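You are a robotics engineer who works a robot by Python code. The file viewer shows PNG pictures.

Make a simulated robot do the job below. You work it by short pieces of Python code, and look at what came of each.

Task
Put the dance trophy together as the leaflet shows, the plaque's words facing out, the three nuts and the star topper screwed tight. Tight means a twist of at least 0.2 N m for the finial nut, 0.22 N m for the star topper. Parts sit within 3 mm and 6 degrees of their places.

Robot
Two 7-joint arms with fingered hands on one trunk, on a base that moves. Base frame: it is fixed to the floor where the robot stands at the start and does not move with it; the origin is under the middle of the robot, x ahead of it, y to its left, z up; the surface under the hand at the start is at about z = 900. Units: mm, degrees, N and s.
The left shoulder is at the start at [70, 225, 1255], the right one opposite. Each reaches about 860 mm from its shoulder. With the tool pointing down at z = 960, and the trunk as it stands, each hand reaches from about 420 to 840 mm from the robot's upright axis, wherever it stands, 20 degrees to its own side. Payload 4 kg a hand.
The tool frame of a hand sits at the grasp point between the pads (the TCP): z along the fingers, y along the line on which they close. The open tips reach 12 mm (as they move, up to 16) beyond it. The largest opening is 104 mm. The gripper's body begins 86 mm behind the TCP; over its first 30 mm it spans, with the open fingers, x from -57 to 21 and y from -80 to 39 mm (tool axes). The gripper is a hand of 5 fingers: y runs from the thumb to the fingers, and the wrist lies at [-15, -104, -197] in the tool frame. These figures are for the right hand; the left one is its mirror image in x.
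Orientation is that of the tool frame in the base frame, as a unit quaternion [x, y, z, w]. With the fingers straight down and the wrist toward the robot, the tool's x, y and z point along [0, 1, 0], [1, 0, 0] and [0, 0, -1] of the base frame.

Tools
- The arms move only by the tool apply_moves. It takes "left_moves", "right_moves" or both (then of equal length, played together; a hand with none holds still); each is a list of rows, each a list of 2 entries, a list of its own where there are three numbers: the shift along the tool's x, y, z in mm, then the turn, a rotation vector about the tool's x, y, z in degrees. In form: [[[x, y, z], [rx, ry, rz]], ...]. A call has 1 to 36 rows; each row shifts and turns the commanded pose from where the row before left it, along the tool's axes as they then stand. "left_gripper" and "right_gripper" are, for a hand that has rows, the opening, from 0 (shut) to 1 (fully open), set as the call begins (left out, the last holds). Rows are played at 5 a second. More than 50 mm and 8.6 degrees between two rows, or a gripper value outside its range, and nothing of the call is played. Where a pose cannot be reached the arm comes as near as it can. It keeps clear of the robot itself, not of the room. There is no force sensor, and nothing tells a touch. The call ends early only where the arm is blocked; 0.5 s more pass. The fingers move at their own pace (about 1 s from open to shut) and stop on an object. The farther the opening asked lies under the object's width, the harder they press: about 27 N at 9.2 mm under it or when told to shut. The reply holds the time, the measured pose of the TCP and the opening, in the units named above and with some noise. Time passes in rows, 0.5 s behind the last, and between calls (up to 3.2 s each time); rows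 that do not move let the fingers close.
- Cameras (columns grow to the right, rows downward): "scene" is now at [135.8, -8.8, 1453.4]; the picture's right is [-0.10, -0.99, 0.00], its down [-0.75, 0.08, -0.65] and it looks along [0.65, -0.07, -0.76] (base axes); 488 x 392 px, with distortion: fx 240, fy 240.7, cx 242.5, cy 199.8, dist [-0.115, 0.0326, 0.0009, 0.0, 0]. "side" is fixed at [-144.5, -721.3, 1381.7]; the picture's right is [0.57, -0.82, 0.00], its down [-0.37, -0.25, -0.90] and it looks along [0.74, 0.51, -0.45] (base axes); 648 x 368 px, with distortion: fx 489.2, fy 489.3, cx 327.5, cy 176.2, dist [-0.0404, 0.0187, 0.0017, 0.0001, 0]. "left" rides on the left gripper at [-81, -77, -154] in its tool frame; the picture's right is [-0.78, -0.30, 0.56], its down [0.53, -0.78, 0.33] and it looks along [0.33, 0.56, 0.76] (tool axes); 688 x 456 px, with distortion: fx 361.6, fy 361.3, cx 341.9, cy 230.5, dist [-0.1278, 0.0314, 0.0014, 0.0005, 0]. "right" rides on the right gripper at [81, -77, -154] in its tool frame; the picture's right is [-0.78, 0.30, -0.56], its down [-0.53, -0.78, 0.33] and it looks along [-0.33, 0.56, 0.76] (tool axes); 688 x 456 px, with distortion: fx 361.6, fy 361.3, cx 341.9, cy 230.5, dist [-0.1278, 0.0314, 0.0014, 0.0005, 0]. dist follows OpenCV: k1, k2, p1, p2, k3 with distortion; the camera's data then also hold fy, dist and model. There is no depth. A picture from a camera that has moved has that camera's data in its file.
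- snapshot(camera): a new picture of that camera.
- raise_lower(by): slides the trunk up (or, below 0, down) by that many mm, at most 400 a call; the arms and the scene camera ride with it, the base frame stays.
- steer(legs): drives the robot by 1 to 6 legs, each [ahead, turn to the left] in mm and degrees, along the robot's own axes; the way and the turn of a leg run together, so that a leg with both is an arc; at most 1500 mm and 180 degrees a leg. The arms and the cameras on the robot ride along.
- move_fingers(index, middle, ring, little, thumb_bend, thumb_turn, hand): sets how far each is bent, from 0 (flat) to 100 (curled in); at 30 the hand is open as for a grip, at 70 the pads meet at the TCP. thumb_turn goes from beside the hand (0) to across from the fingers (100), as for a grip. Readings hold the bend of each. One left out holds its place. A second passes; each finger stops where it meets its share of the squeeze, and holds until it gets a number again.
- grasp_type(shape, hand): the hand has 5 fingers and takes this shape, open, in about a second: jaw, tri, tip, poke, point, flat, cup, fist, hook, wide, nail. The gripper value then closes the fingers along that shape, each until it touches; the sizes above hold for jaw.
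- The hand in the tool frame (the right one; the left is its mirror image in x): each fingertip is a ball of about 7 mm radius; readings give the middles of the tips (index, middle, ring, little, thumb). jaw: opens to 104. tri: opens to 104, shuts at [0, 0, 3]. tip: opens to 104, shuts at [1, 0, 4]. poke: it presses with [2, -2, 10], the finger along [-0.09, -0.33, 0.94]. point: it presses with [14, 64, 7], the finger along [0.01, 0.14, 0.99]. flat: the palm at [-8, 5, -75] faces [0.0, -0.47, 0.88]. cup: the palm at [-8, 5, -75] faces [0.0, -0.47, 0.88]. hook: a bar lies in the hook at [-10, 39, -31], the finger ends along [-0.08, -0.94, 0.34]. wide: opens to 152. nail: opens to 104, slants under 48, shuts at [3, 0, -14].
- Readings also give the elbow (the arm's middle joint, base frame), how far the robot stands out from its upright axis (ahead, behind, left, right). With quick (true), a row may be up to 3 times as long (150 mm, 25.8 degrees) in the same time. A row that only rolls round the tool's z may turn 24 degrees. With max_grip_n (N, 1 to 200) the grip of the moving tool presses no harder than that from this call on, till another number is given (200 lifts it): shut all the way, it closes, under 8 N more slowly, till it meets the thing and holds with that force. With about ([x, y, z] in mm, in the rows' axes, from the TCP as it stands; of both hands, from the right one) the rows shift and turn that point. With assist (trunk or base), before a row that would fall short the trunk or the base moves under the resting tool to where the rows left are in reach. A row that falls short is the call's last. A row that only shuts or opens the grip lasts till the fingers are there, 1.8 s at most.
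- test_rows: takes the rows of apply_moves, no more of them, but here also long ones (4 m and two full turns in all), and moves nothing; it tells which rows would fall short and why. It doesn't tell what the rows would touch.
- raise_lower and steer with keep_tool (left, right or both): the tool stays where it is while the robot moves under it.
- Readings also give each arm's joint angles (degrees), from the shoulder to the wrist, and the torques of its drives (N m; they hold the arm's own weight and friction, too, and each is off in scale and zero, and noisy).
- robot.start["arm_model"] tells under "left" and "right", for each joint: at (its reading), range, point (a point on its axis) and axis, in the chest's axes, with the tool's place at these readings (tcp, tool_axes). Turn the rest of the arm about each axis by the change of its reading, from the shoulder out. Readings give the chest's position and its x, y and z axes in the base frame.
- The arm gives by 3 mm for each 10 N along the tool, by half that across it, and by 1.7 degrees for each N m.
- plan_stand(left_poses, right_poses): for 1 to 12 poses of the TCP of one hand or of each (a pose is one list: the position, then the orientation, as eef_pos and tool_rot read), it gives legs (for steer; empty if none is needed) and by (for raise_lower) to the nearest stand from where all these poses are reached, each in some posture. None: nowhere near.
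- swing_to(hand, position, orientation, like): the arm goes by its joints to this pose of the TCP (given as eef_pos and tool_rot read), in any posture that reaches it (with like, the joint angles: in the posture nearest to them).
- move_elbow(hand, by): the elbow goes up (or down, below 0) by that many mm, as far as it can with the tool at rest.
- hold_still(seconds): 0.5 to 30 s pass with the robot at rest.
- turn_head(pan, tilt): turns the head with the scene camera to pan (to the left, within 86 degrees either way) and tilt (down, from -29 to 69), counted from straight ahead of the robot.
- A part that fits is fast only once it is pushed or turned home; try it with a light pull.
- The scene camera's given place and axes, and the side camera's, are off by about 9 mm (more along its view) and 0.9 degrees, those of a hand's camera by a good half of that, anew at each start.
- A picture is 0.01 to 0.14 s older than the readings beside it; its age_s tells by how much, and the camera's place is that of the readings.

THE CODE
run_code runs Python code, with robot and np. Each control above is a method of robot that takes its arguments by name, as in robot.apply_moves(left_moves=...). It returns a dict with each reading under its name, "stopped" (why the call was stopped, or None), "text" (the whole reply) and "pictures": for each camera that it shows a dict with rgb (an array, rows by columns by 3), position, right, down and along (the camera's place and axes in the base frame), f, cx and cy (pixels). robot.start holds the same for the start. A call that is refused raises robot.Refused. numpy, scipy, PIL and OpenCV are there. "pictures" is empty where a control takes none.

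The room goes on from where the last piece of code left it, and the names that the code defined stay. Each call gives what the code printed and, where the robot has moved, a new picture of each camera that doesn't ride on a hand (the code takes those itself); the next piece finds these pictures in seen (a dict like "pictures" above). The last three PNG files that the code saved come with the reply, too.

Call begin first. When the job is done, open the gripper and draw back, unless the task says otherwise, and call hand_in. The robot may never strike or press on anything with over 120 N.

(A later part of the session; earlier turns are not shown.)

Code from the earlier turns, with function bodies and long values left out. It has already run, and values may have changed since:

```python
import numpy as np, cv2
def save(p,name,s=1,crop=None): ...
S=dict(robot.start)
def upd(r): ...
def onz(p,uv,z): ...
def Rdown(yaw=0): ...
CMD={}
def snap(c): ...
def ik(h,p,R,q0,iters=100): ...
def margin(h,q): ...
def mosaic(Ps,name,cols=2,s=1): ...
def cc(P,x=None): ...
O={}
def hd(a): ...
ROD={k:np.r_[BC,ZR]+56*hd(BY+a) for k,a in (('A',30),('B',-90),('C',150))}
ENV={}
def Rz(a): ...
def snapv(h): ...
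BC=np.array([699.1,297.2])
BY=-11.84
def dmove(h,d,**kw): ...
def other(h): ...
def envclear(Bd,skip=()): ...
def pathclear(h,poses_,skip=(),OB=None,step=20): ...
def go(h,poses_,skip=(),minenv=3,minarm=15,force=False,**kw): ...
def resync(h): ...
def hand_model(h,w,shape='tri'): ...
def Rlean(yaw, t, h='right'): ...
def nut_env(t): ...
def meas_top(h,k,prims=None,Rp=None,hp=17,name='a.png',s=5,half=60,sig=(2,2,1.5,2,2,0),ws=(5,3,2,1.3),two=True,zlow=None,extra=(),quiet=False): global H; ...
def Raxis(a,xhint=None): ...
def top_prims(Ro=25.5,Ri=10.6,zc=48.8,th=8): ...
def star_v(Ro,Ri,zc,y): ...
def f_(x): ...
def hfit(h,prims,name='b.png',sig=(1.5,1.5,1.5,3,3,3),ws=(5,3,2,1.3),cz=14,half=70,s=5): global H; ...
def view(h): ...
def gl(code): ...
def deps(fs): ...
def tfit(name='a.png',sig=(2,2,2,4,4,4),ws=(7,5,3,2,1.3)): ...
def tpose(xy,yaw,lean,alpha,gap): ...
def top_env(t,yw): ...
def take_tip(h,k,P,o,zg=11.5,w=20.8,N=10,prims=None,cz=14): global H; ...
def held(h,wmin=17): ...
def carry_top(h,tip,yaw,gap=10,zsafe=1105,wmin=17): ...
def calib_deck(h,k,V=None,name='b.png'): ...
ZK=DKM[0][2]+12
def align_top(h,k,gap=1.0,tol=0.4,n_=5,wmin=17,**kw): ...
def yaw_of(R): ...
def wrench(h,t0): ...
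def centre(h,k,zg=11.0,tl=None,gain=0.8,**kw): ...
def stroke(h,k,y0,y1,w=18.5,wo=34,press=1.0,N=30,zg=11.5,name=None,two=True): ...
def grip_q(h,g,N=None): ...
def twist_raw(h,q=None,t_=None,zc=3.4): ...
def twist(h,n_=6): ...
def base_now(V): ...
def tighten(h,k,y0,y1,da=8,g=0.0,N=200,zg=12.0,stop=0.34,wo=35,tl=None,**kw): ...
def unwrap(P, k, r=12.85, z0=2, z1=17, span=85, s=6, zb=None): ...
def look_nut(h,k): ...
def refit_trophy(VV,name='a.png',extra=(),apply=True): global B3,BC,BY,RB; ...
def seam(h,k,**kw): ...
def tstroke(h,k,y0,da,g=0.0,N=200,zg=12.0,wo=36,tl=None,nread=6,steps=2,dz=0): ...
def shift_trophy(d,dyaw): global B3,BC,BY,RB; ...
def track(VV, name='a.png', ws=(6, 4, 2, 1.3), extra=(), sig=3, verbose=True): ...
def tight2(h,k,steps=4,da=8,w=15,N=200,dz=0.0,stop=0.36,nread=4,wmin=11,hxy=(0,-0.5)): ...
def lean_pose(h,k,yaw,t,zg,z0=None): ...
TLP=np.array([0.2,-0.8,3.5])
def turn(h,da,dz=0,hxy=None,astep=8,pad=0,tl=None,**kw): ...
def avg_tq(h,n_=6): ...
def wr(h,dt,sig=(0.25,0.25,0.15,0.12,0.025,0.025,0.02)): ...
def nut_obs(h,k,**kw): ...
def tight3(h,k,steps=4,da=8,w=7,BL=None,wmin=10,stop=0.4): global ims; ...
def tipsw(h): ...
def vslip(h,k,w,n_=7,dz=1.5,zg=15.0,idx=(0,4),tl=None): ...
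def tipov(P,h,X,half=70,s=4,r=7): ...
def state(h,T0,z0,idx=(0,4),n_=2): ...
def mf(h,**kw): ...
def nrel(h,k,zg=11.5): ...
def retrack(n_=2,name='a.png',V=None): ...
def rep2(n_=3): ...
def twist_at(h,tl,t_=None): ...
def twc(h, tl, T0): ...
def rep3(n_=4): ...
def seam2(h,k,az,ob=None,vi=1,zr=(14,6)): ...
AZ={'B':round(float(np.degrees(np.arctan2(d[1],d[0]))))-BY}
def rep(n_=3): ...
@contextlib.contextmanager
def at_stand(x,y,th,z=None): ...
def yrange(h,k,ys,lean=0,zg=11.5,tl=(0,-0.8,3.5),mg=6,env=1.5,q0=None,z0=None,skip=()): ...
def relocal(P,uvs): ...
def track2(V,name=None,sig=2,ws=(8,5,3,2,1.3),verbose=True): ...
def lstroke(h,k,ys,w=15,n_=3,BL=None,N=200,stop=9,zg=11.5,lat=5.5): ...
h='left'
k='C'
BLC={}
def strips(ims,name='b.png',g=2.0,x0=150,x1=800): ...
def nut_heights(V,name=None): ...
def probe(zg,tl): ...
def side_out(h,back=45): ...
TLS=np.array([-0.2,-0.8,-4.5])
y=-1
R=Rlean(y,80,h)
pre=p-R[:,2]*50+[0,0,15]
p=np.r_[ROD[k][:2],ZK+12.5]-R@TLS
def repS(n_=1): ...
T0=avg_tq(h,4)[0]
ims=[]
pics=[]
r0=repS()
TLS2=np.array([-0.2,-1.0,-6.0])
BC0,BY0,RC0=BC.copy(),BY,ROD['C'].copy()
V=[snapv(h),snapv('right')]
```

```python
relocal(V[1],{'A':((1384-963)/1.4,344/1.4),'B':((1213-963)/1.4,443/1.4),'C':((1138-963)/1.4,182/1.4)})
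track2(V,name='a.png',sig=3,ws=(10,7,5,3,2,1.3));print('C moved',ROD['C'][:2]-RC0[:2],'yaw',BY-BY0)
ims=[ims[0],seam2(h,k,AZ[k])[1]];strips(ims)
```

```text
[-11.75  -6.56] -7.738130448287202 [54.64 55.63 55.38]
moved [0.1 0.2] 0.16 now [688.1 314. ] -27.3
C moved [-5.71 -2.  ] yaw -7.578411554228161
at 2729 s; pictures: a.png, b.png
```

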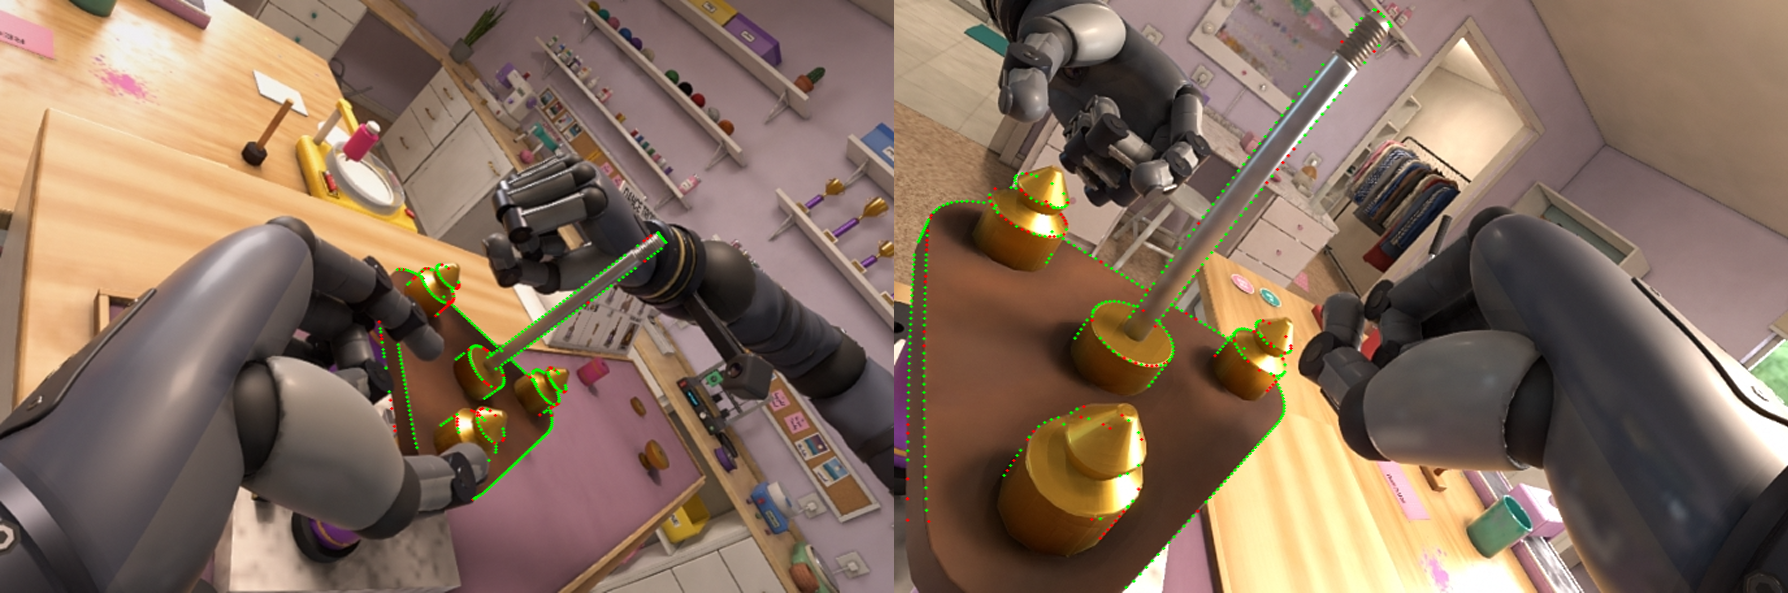

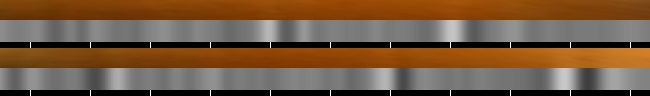

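```python
def side_table(h,k,ys,leans=(60,68,75,82),depth=-8,zh=12.0):
    M=hand_model(h,8,'tip');M=M[M[:,2]<-18]
    for t in leans:
        row=[]
        for y in ys:
            R=Rlean(y,t,h);p=np.r_[ROD[k][:2],ZK+zh]-R@[0,-0.8,depth];q,ok=ik(h,p,R,S[h+'_joint angles'],60)
            e=envclear(np.c_[M[:,:3]@R.T+p,M[:,3]],('n'+k,'rod'+k));e2=envclear(np.c_[M[:,:3]@R.T+p,M[:,3]],[x for x in ENV if x!='n'+k])
            row.append((y,round(e[0],1),round(e2[0]),int(margin(h,q).min()) if ok else None,int(q[5])))
        print(t,row)
side_table(h,'C',(20,12,4,-4,-12,-20))
```

```text
60 [(20, 7.0, 6, 0, 30), (12, 7.0, 6, 21, -23), (4, 7.0, 6, 26, -15), (-4, 7.0, 6, 32, -23), (-12, 7.0, 6, 38, -34), (-20, 7.0, 6, 41, -45)]
68 [(20, 4.6, 7, 1, 25), (12, 4.6, 7, 17, 13), (4, 4.6, 7, 28, -5), (-4, 4.6, 7, 35, -22), (-12, 4.6, 7, 36, -34), (-20, 4.6, 7, 33, -46)]
75 [(20, 2.8, 7, 12, 21), (12, 2.8, 7, 25, 8), (4, 2.8, 7, 31, -8), (-4, 2.8, 7, 30, -23), (-12, 2.8, 7, 28, -36), (-20, 2.3, 7, 27, -48)]
82 [(20, -0.4, 7, 20, 15), (12, -0.4, 7, 23, 1), (4, -0.4, 7, 23, -12), (-4, -0.4, 7, 21, -25), (-12, -0.4, 7, 21, -38), (-20, -0.5, 7, 21, -49)]
at 2729 s; pictures: none, as the robot has not moved
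```

```python
def side_stroke(h,k,y0,y1,lean=70,depth=-5.0,zh=12.0,ws=(12,0),da=5,first=True):
    global T0
    tl=np.array([0.2 if h=='right' else -0.2,-0.8,depth]);R=Rlean(y0,lean,h);p=np.r_[ROD[k][:2],ZK+zh]-R@tl;grip_q(h,36/104,200)
    if first: go(h,[(p-R[:,2]*40+[0,0,6],R),(p+[0,0,1.5]-R[:,2]*18,R),(p,R)],pad=1,step=10,minenv=0.5)
    else: go(h,[(p,R)],pad=1,step=10,minenv=-1.5,skip=('n'+k,))
    track2([snapv(h),snapv(other(h))],sig=1.5,verbose=False);b0=(BC.copy(),BY)
    for i in range(2): ob,e_=centre(h,k,zh+1.3,tl=tl)
    ims.append(seam2(h,k,AZ[k],ob)[1])
    for w in ws: grip_q(h,w/104,200)
    log=[];tl2=tl+[0,0,-1.5]
    for y in list(np.arange(y0,y1,-da))+[y1]:
        if y!=y0: turn(h,y-yaw_of(CMD[h][1]),tl=tl2)
        V=[snapv(h),snapv(other(h))];track2(V,sig=2,verbose=False);ob=nut_obs(h,k);r_=ob['P']['TR'].T@(ob['rel']+[0,0,zh+1.3]);ft=np.array(S[h+'_fingertips'])[[0,4]]
        log.append((int(y),round(float(r_[2]),1),S[h+'_gripper_width'],round(float(ft[0,1]-ft[1,1]),1),round(float(BY-b0[1]),1),round(float(np.linalg.norm(BC-b0[0])),1)))
        if r_[2]>-1.5 or r_[2]<-14 or abs(BY-b0[1])>2.5 or np.linalg.norm(BC-b0[0])>5: break
    grip_q(h,14/104);grip_q(h,36/104);track2([snapv(h),snapv(other(h))],sig=2,verbose=False);ims.append(seam2(h,k,AZ[k])[1])
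    print(k,'(yaw,depth,w,sep,trophy turn,shift)',log,'now',np.round(BC,1),round(BY,1))
ims=[];side_stroke(h,k,-2,-22);strips(ims,x0=100,x1=850)
```

```text
path (1.6, 'deck') 73 left at [ 658.5  356.1 1060.8] err [-0.04 -0.39 -2.36] [ 0.21 -0.16 -0.06] w 37.2 t 2732.6
C (yaw,depth,w,sep,trophy turn,shift) [(-2, -15.2, 6.8, 9.7, -0.5, 2.4)] now [687.  314.9] -28.1
at 2737 s; pictures: scene, side, b.png
```

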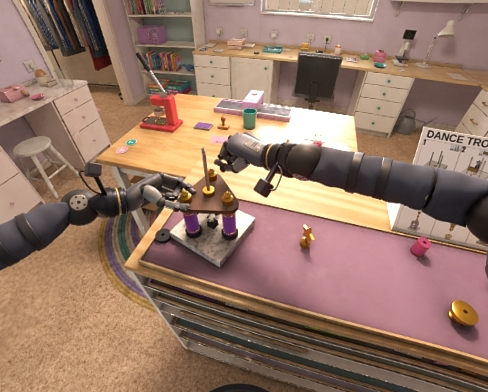

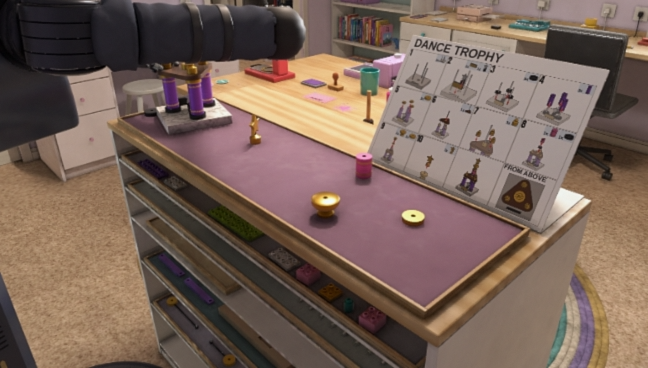

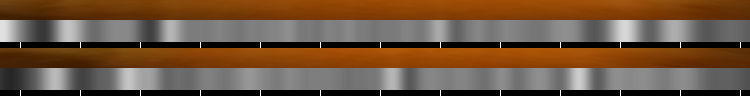

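```python
def to_vert(h,k,y,ys):
    side_out(h,42);R=Rdown(y);p=np.r_[ROD[k][:2],ZK-1.3+12]-R@(TLP*[1 if h=='right' else -1,1,1]);out=hd(ys+(90 if h=='left' else -90))
    go(h,[(CMD[h][0]+[0,0,15],Rlean(ys,55,h)),(p+out*20+[0,0,45],Rlean(ys,25,h)),(p+[0,0,40],R)],pad=1,step=20,minarm=12);resync(h);resync(other(h));go(h,[(p+[0,0,35],R)],pad=1)
    track2([snapv(h),snapv(other(h))],sig=2);p=np.r_[ROD[k][:2],ZK-1.3+12]-R@(TLP*[1 if h=='right' else -1,1,1]);go(h,[(p,R)],pad=1,step=12,minenv=1)
to_vert(h,k,0,-5);ims=[]
for i in range(2): lstroke(h,k,(30,22,14,6,-2,-10,-18),w=13.5,BL=BLC,n_=2,zg=12)
strips(ims,x0=100,x1=850)
```

```text
path (20.2, 'nC') 59 left at [ 659.7  363.4 1106.4] err [ 1.49  0.82 -0.86] [0.16 0.   0.  ] w 37.3 t 2743.5
path (16.9, 'nC') 56 left at [ 660.1  362.6 1102.1] err [ 1.89  0.02 -0.16] [0.16 0.   0.  ] w 37.3 t 2744.0
moved [-0.1  0.2] 0.2 now [686.9 315. ] -27.9
path (3.2, 'deck') 51 left at [ 658.8  362.7 1067.2] err [ 0.9   0.05 -0.06] [ 0.16  0.   -0.16] w 37.3 t 2745.1
C [686.8 315.1] [(22, -0.03, 1.1, 0.4), (14, -0.0, 3.2, -0.7), (6, 0.16, 3.0, -1.1), (-2, 0.26, 3.1, -0.6), (-10, 0.38, 3.5, -0.9), (-18, 0.05, -8.1, 6.9)]
C [686.9 316. ] [(22, 0.14, 1.9, 0.4), (14, 0.18, -1.1, -0.6), (6, 0.09, -0.7, -0.7), (-2, -0.05, -7.1, 9.1)]
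at 2769 s; pictures: scene, side, b.png
```

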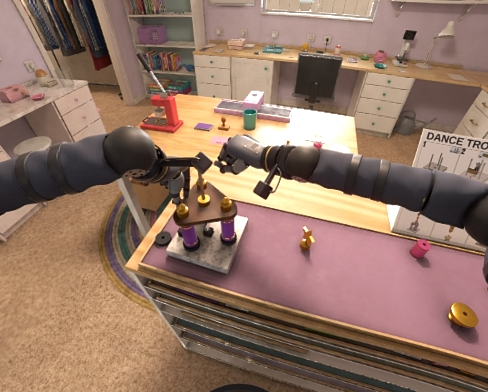

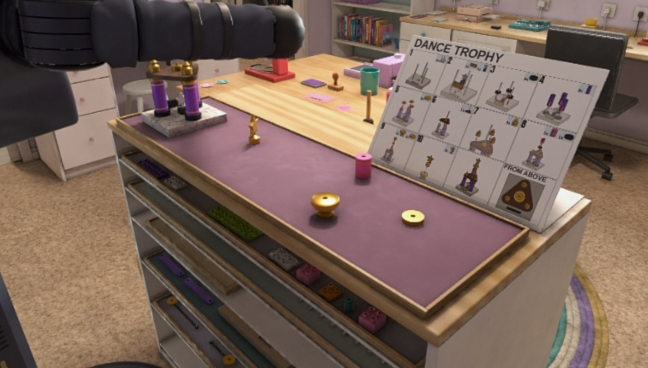

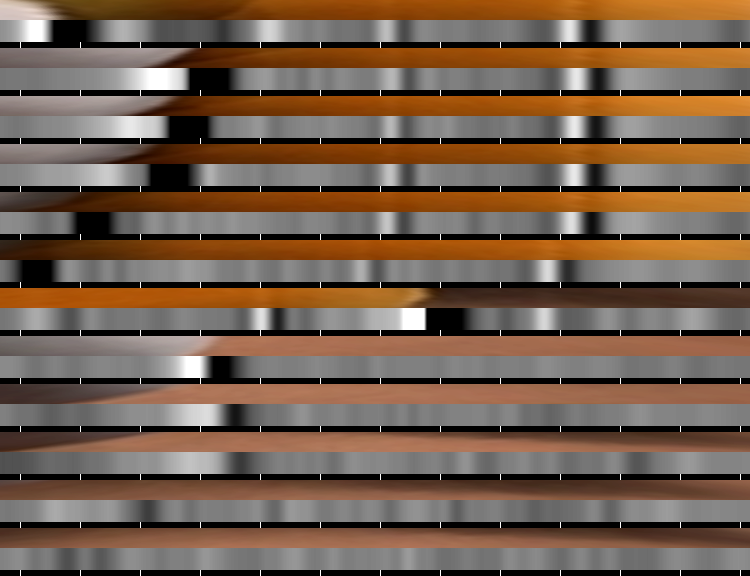

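```python
grip_q(h,30/104);resync(h);V=[snapv(h),snapv('right')];mosaic(V,'a.png',2,s=1.4);print(CMD[h][0],S[h+'_fingertips'])
```

```text
[ 657.84  371.35 1068.66] [[0.1, 22.1, 3.8], [8.1, -2.9, -48.0], [24.3, -7.2, -54.8], [36.4, -8.4, -61.7], [1.3, -22.4, 1.8]]
at 2770 s; pictures: scene, side, a.png
```

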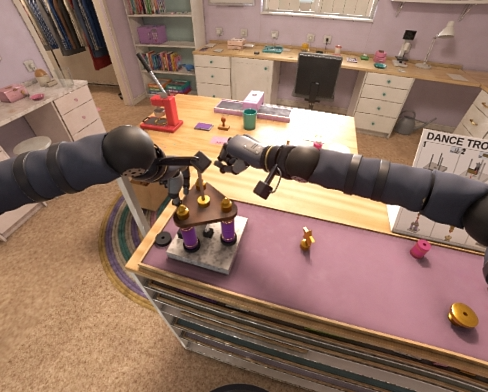

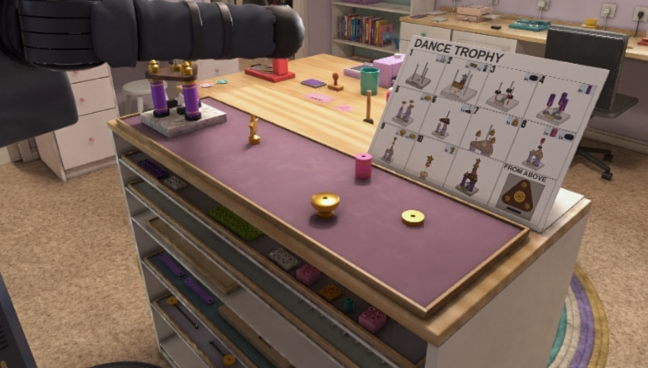

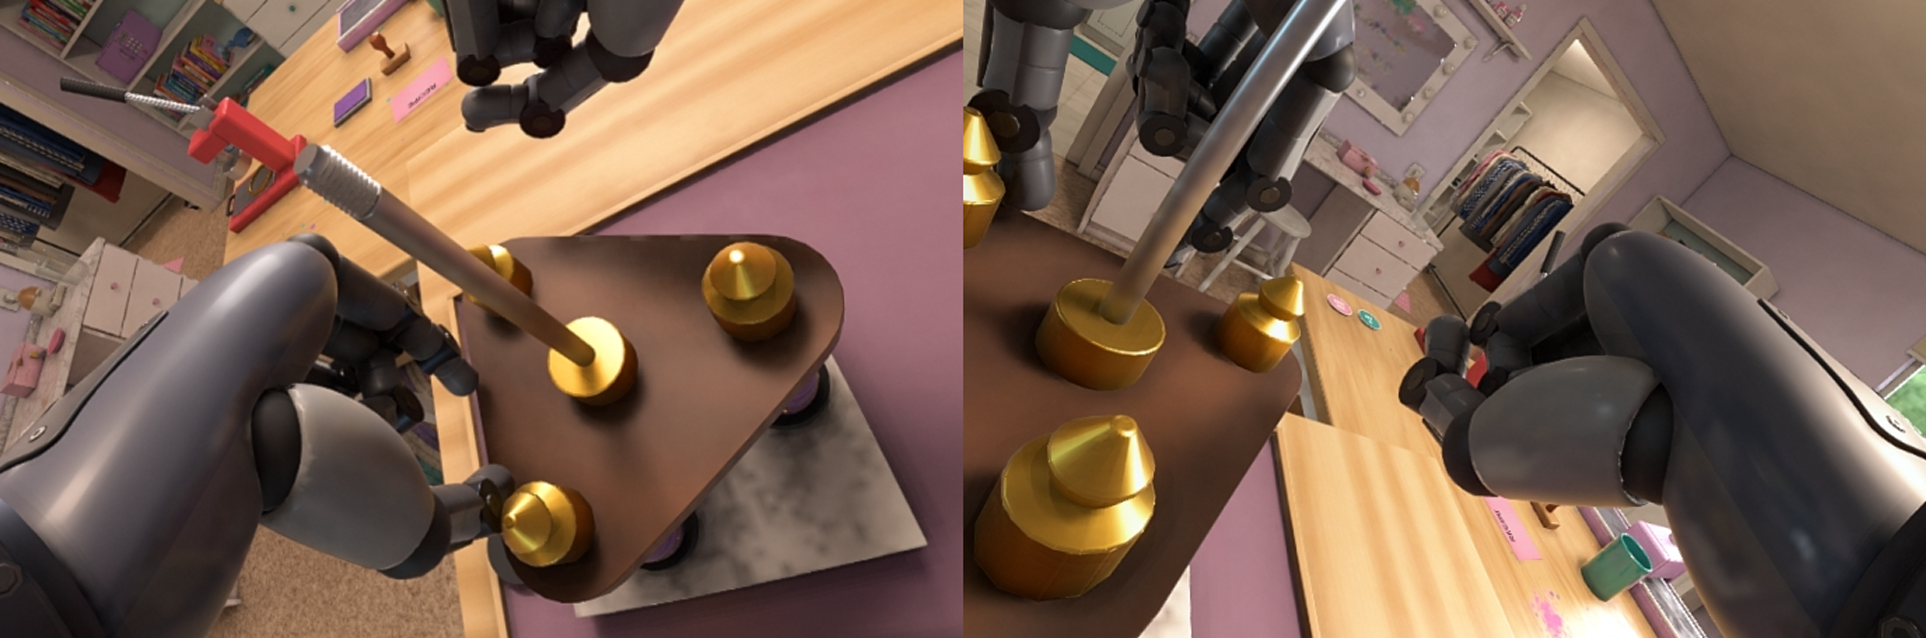

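```python
dmove(h,[6,10,10],step=6,pad=1,verbose=False);dmove(h,[0,10,45],step=12,pad=1,verbose=False);resync(h);resync('right')
relocal(V[1],{'A':((1298-963)/1.4,279/1.4),'B':((1123-963)/1.4,425/1.4),'C':((976-963)/1.4,110/1.4)})
V=[snapv(h),snapv('right')];track2(V,name='a.png',sig=3,ws=(12,8,5,3,2,1.3));print(BC-[699.1,297.2],BY+11.84)
```

```text
[-27.84   6.73] 14.519640400104178 [55.35 56.18 56.17]
moved [ 1.3 -0.3] 0.87 now [660.4 322.5] -11.7
[-38.74  25.26] 0.16742258489010808
at 2773 s; pictures: scene, side, a.png
```

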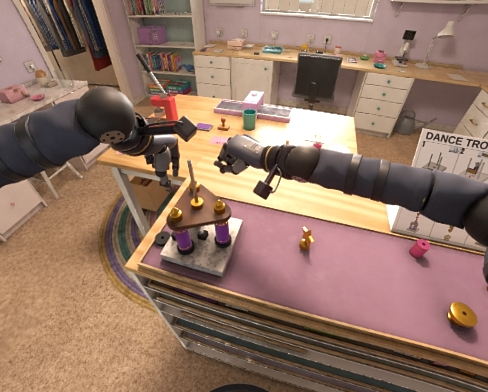

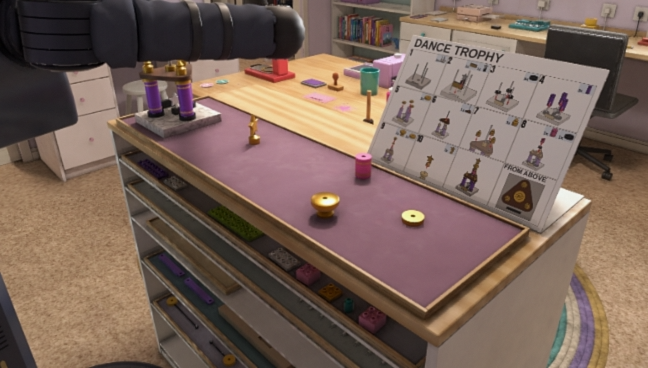

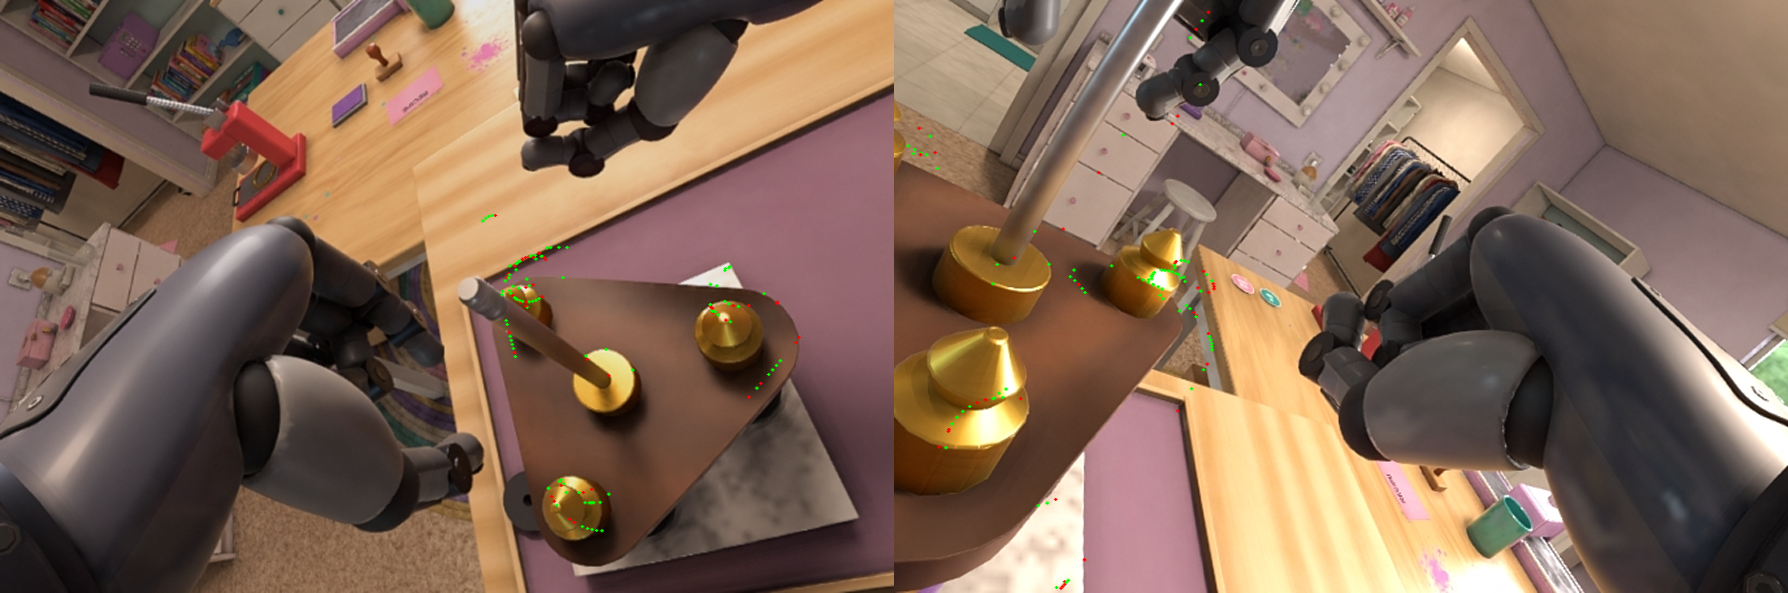

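```python
upd(robot.hold_still(seconds=1.0));A_=snap('scene');B_=snap('side');V=[snapv(h),snapv('right')]
save(A_,'a.png',7,crop=(125,150,265,290));save(B_,'b.png',7,crop=(100,50,240,160));mosaic(V,'c.png',2,s=1.4)
```

```text
at 2774 s; pictures: scene, side, a.png, b.png, c.png
```

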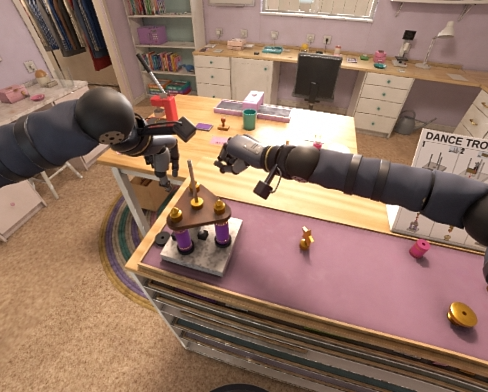

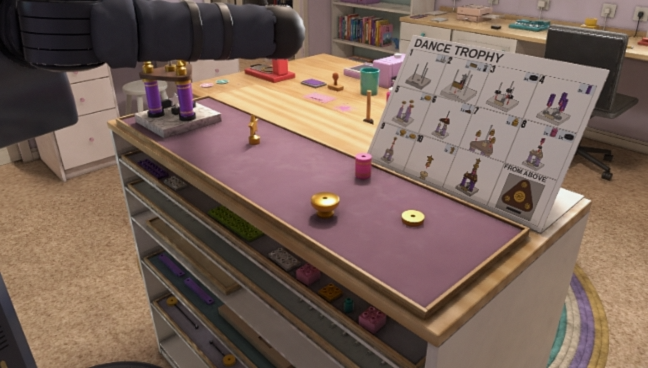

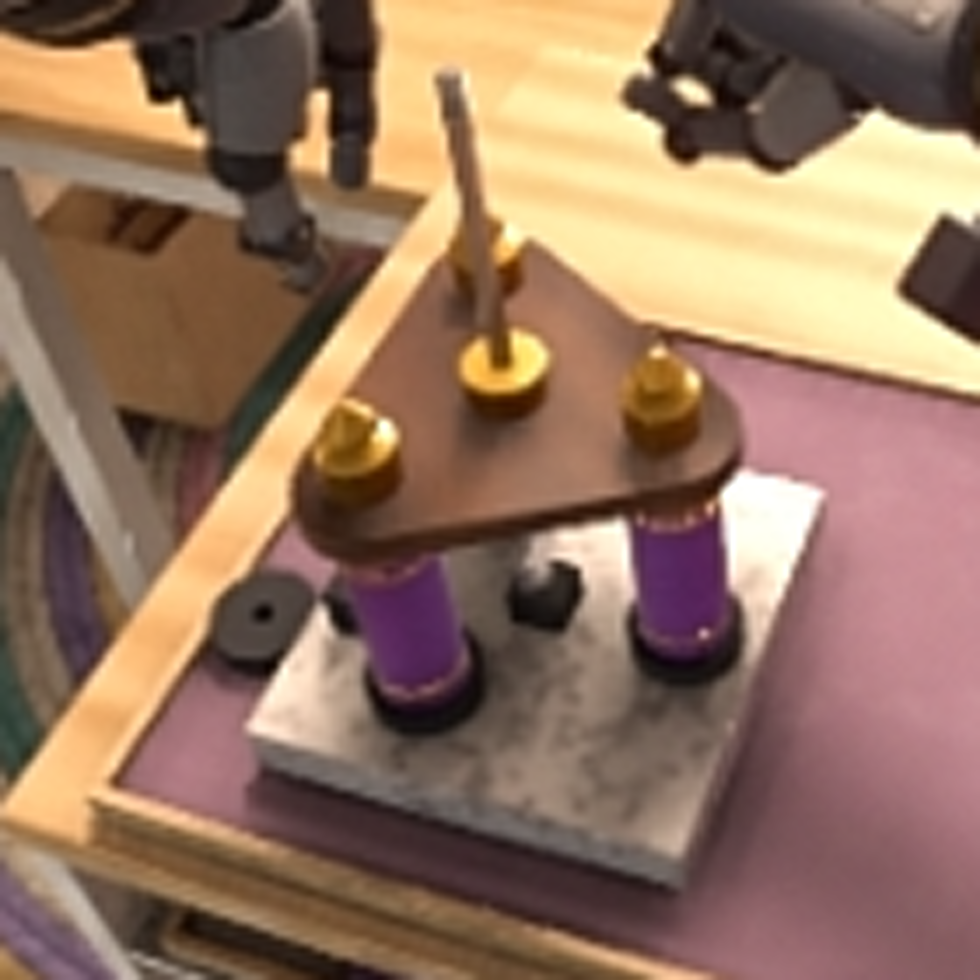

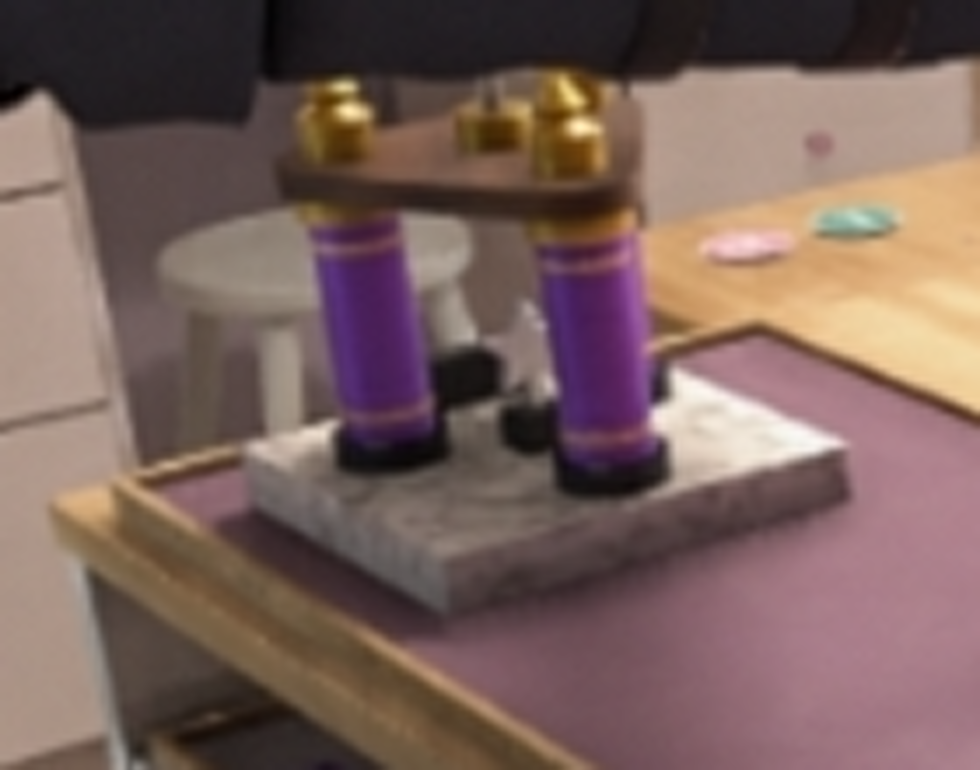

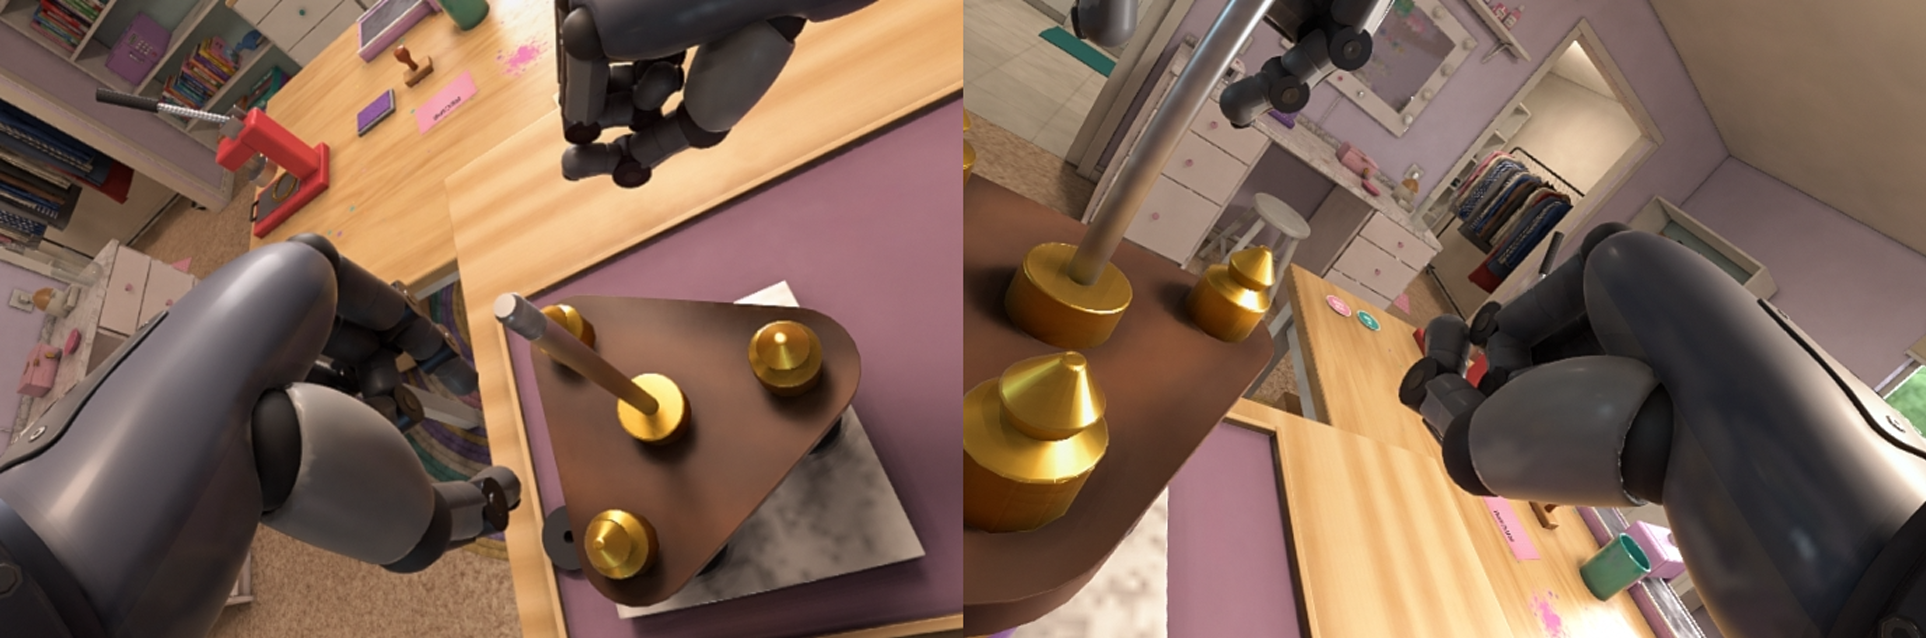

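```python
relocal(V[0],{'B':(781/1.4,337/1.4),'C':(602/1.4,543/1.4)})
o=track(V,name='a.png',sig=3,ws=(12,8,5,3,2,1.3));print(BC-[699.1,297.2],BY+11.84)
Q=cc(V[0]);print(onz(Q,(568/1.4,537/1.4),920),ENV['plq'])
```

```text
[-11.02  12.19] 0.7759807359954036 [47.71 47.71]
cams [[0.22, -0.18, 0.99], [-0.26, 0.14, 0.55]]
base t [650.16 335.65 933.74] d [ 0.82  1.    0.14 -0.    0.   -0.56] sd [0.42 0.42 0.08 0.   0.   0.03] inl [(0, 346, 387), (1, 190, 232)]
deck t [ 649.64  334.77 1040.88] d [ 0.3   0.12 -0.18 -0.   -0.   -0.79] sd [0.42 0.42 0.08 0.   0.   0.05] inl [(0, 294, 346), (1, 195, 217)]
trophy at [650.16 335.65] -11.46 deck rel [-0.52 -0.88]
[-48.94  38.45] 0.3795019582360837
[643.98 451.   920.  ] [('b', array([663.47, 401.31]), (np.float64(-11.460498041763916), 35, 6), 933.6, 955.6)]
at 2774 s; pictures: a.png
```

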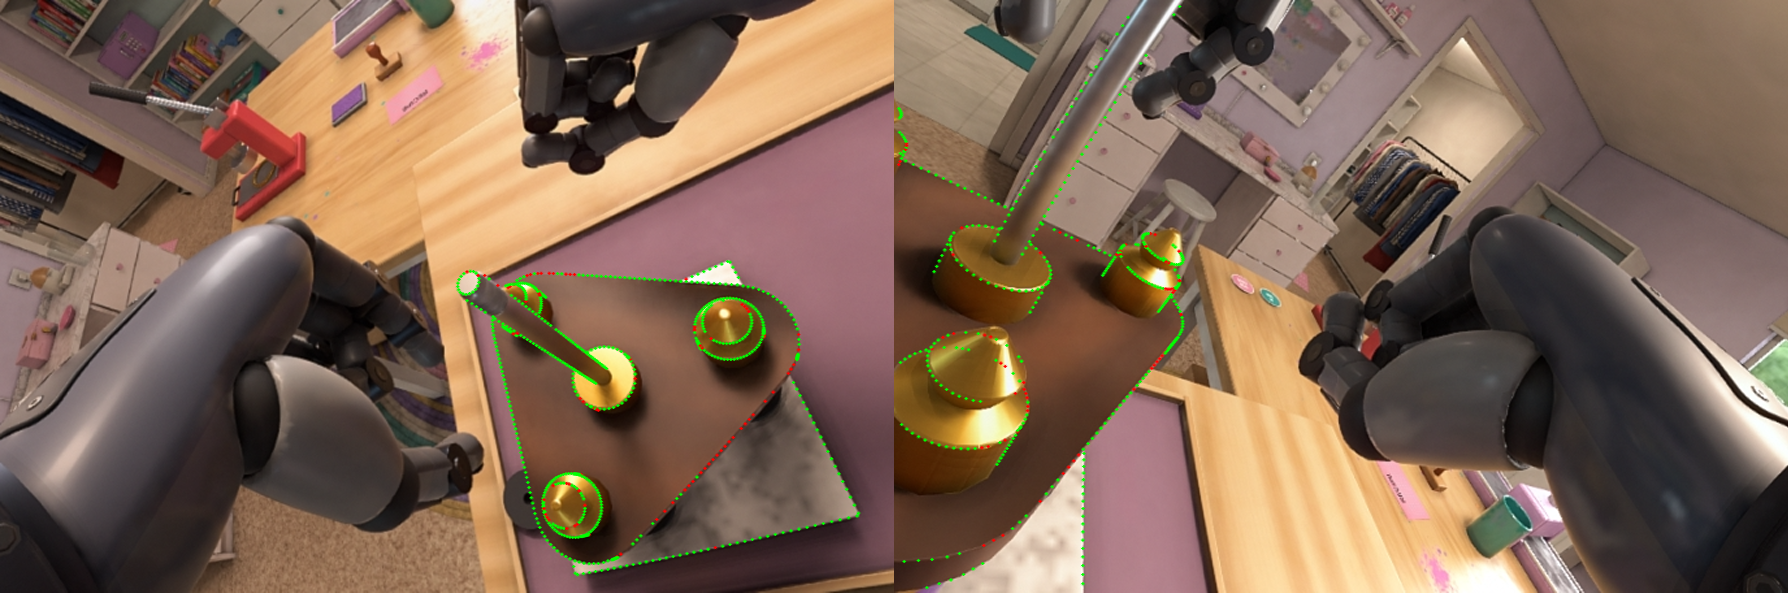

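```python
np.set_printoptions(precision=1,suppress=True,linewidth=200)
Pl=snapv('left');Pr=snapv('right');Ps=snap('scene');Pd=snap('side')
mosaic([Pl,Pr],'a.png',2);save(Ps,'b.png',2.4);save(Pd,'c.png',2)
for k,v in ENV.items(): print(k,[(t,np.round(c_,1).tolist(),np.round(r_,1).tolist(),round(z0,1),round(z1,1)) for t,c_,r_,z0,z1 in v])
print(ROD,O)
print({k:S[k] for k in S if 'left' in k})
print(list(S.keys()))
```

```text
rodA [('c', [703.3, 353.5], 4, 933.6, 1068.0)]
rodB [('c', [639.0, 280.8], 4, 933.6, 1068.0)]
rodC [('c', [608.2, 372.7], 4, 933.6, 1068.0)]
base [('b', [650.2, 335.6], [-11.5, 85.0, 85.0], 908.0, 933.6)]
table [('b', [678.7, -74.8], [-11.5, 255.0, 558.0], 0, 900.0)]
kL [('c', [644.7, 451.9], 22, 908, 920)]
pk [('c', [655.6, -252.3], 17, 908.5, np.float64(953.4))]
cup [('c', [481.3, -276.6], 28, 908.5, 943)]
plq [('b', [663.5, 401.3], [-11.5, 35.0, 6.0], 933.6, 955.6)]
ss [('b', [650.2, 335.6], [-11.5, 11.0, 11.0], 933.6, 949.6), ('b', [650.2, 335.6], [-11.5, 19.0, 3.0], 933.6, 993.6)]
kB [('c', [639.0, 280.8], 21.9, 933.6, 945.6)]
kA [('c', [703.3, 353.5], 21.9, 933.6, 945.6)]
kC [('c', [608.2, 372.7], 21.9, 933.6, 945.6)]
pC [('c', [608.2, 372.7], 17, 945.6, 1030.6)]
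pB [('c', [639.0, 280.8], 17, 945.6, 1030.6)]
pA [('c', [703.3, 353.5], 17, 945.6, 1030.6)]
gA [('c', [703.3, 353.5], 20, 1030.6, 1040.6)]
gB [('c', [639.0, 280.8], 20, 1030.6, 1040.6)]
gC [('c', [608.2, 372.7], 20, 1030.6, 1040.6)]
g3 [('c', [551.6, -420.3], 20, 908.0, 918.0)]
deck [('c', [650.2, 335.6], 14, np.float64(1040.6), np.float64(1066.6)), ('c', [650.2, 335.6], 55, np.float64(1040.6), np.float64(1052.6)), ('c', [703.3, 353.5], 25, np.float64(1040.6), np.float64(1052.6)), ('c', [608.2, 372.7], 25, np.float64(1040.6), np.float64(1052.6)), ('c', [639.0, 280.8], 25, np.float64(1040.6), np.float64(1052.6)), ('c', [696.6, 351.2], 25, np.float64(1040.6), np.float64(1052.6)), ('c', [613.4, 368.1], 25, np.float64(1040.6), np.float64(1052.6)), ('c', [640.4, 287.6], 25, np.float64(1040.6), np.float64(1052.6))]
rodD [('c', [650.2, 335.6], 4, 1040.6, 1182.6)]
mat [('b', [596.9, -58.2], [-11.5, 151.5, 535.0], 890, 908.0), ('b', [741.0, -87.5], [-11.5, 4.5, 535.0], 890, 917.0)]
top [('c', [658.4, 59.5], 14, np.float64(908.0), np.float64(932.0)), ('b', [658.4, 59.5], [-157.4, 25.0, 4.5], np.float64(933.0), np.float64(968.0)), ('b', [658.4, 59.5], [-157.4, 8.0, 4.5], np.float64(933.0), np.float64(983.0))]
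nB [('c', [639.0, 280.8], 12.8, np.float64(1051.8), np.float64(1070.8)), ('c', [639.0, 280.8], 8.7, np.float64(1051.8), np.float64(1081.8)), ('c', [639.0, 280.8], 4, np.float64(1051.8), np.float64(1087.3))]
nA [('c', [703.3, 353.5], 12.8, np.float64(1051.8), np.float64(1070.8)), ('c', [703.3, 353.5], 8.7, np.float64(1051.8), np.float64(1081.8)), ('c', [703.3, 353.5], 4, np.float64(1051.8), np.float64(1087.3))]
nC [('c', [608.2, 372.7], 12.8, np.float64(1051.8), np.float64(1070.8)), ('c', [608.2, 372.7], 8.7, np.float64(1051.8), np.float64(1081.8)), ('c', [608.2, 372.7], 4, np.float64(1051.8), np.float64(1087.3))]
floor [('b', [0.0, 0.0], [0, 5000, 5000], -100, 0)]
cabinet [('b', [-706.2, -60.4], [-11.5, 305.0, 1500.0], 0, 2200)]
shelf [('b', [-29.0, -1647.3], [-11.5, 1500.0, 310.0], 0, 1300)]
table2 [('b', [1569.6, 190.9], [-11.5, 565.0, 700.0], 0, 800)]
{'A': array([ 703.3,  353.5, 1068. ]), 'B': array([ 639. ,  280.8, 1068. ]), 'C': array([ 608.2,  372.7, 1068. ]), 'D': array([ 649.6,  334.8, 1182.8])} {'gL': array([579.2, 357.8, 918.5]), 'kL': array([644.7, 451.9, 920. ]), 'p1': array([550.4, 253.5, 993.5]), 'p2': array([803.9, 403.8, 993.5]), 'rA': array([ 751.9,  315.3, 1064.3]), 'rB': array([ 686.8,  243.3, 1065.6]), 'rC': array([ 656.2,  334.4, 1065.9]), 'd1': array([620.2, 163. , 920.5]), 'd2': array([594.4,  69.8, 920.5]), 'd3': array([526.4, 138.8, 920.5]), 'rD': array([ 580.2,  123.9, 1046.7]), 'nL': array([535. ,  37.8, 943. ]), 'g1': array([ 617.6, -185.7,  918.5]), 'pk': array([ 655.6, -252.3,  953.4]), 'cup': array([ 481.3, -276.6,  942.6]), 'g2': array([583.3, -46.5, 918. ]), 'k1': array([ 592.6, -389.7,  920.4]), 'k2': array([ 594.8, -533. ,  920. ]), 'g3': array([ 551.6, -420.3,  918. ]), 'k3': array([ 410, -483,  920]), 'p3': array([ 506. , -187. ,  993.5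]), 'n1': array([ 696.5, -189.2,  943. ]), 'n2': array([564.5, 164.8, 943. ]), 'plq': array([678.6, 118. , 936.3]), 'ss': array([ 542.1, -267.7,  973.6]), 'top': array([658.4,  59.5, 982. ])}
{'left_eef_pos': [658.5, 386.4, 1123.0], 'left_tool_rot': [0.719, 0.695, 0.0, 0.002], 'left_gripper_width': 32.2, 'left_shape': 'tip', 'left_bend': [58.0, 93.0, 95.0, 96.0, 58.0, 100.0], 'left_fingertips': [[0.1, 22.1, 3.8], [8.1, -2.9, -48.0], [24.3, -7.2, -54.8], [36.4, -8.4, -61.7], [-0.1, -24.2, 2.8]], 'left_joint angles': [86.9, 52.9, -74.6, 120.5, 61.6, -85.5, 63.3], 'left_joint torques': [10.56, 0.47, 7.05, 1.2, -0.63, 0.46, 0.04], 'left_elbow': [416.6, 676.6, 1253.4], 'trunk travel left (down, up)': [-753.0, 187.0], "left joints allow a turn about the tool's z of": [210.0, -140.0]}
['stopped', 'text', 'time_s', 'left_eef_pos', 'left_tool_rot', 'left_gripper_width', 'left_shape', 'left_bend', 'left_fingertips', 'left_joint angles', 'left_joint torques', 'left_elbow', 'right_eef_pos', 'right_tool_rot', 'right_gripper_width', 'right_shape', 'right_bend', 'right_fingertips', 'right_joint angles', 'right_joint torques', 'right_elbow', 'trunk travel left (down, up)', 'robot x, y, heading', 'stands out', 'chest position', 'chest axes', 'head pan, tilt', 'pictures', 'arm_model', "right joints allow a turn about the tool's z of", 'right hand out of reach, approached as far as the arm can', "left joints allow a turn about the tool's z of"]
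at 2774 s; pictures: a.png, b.png, c.png
```

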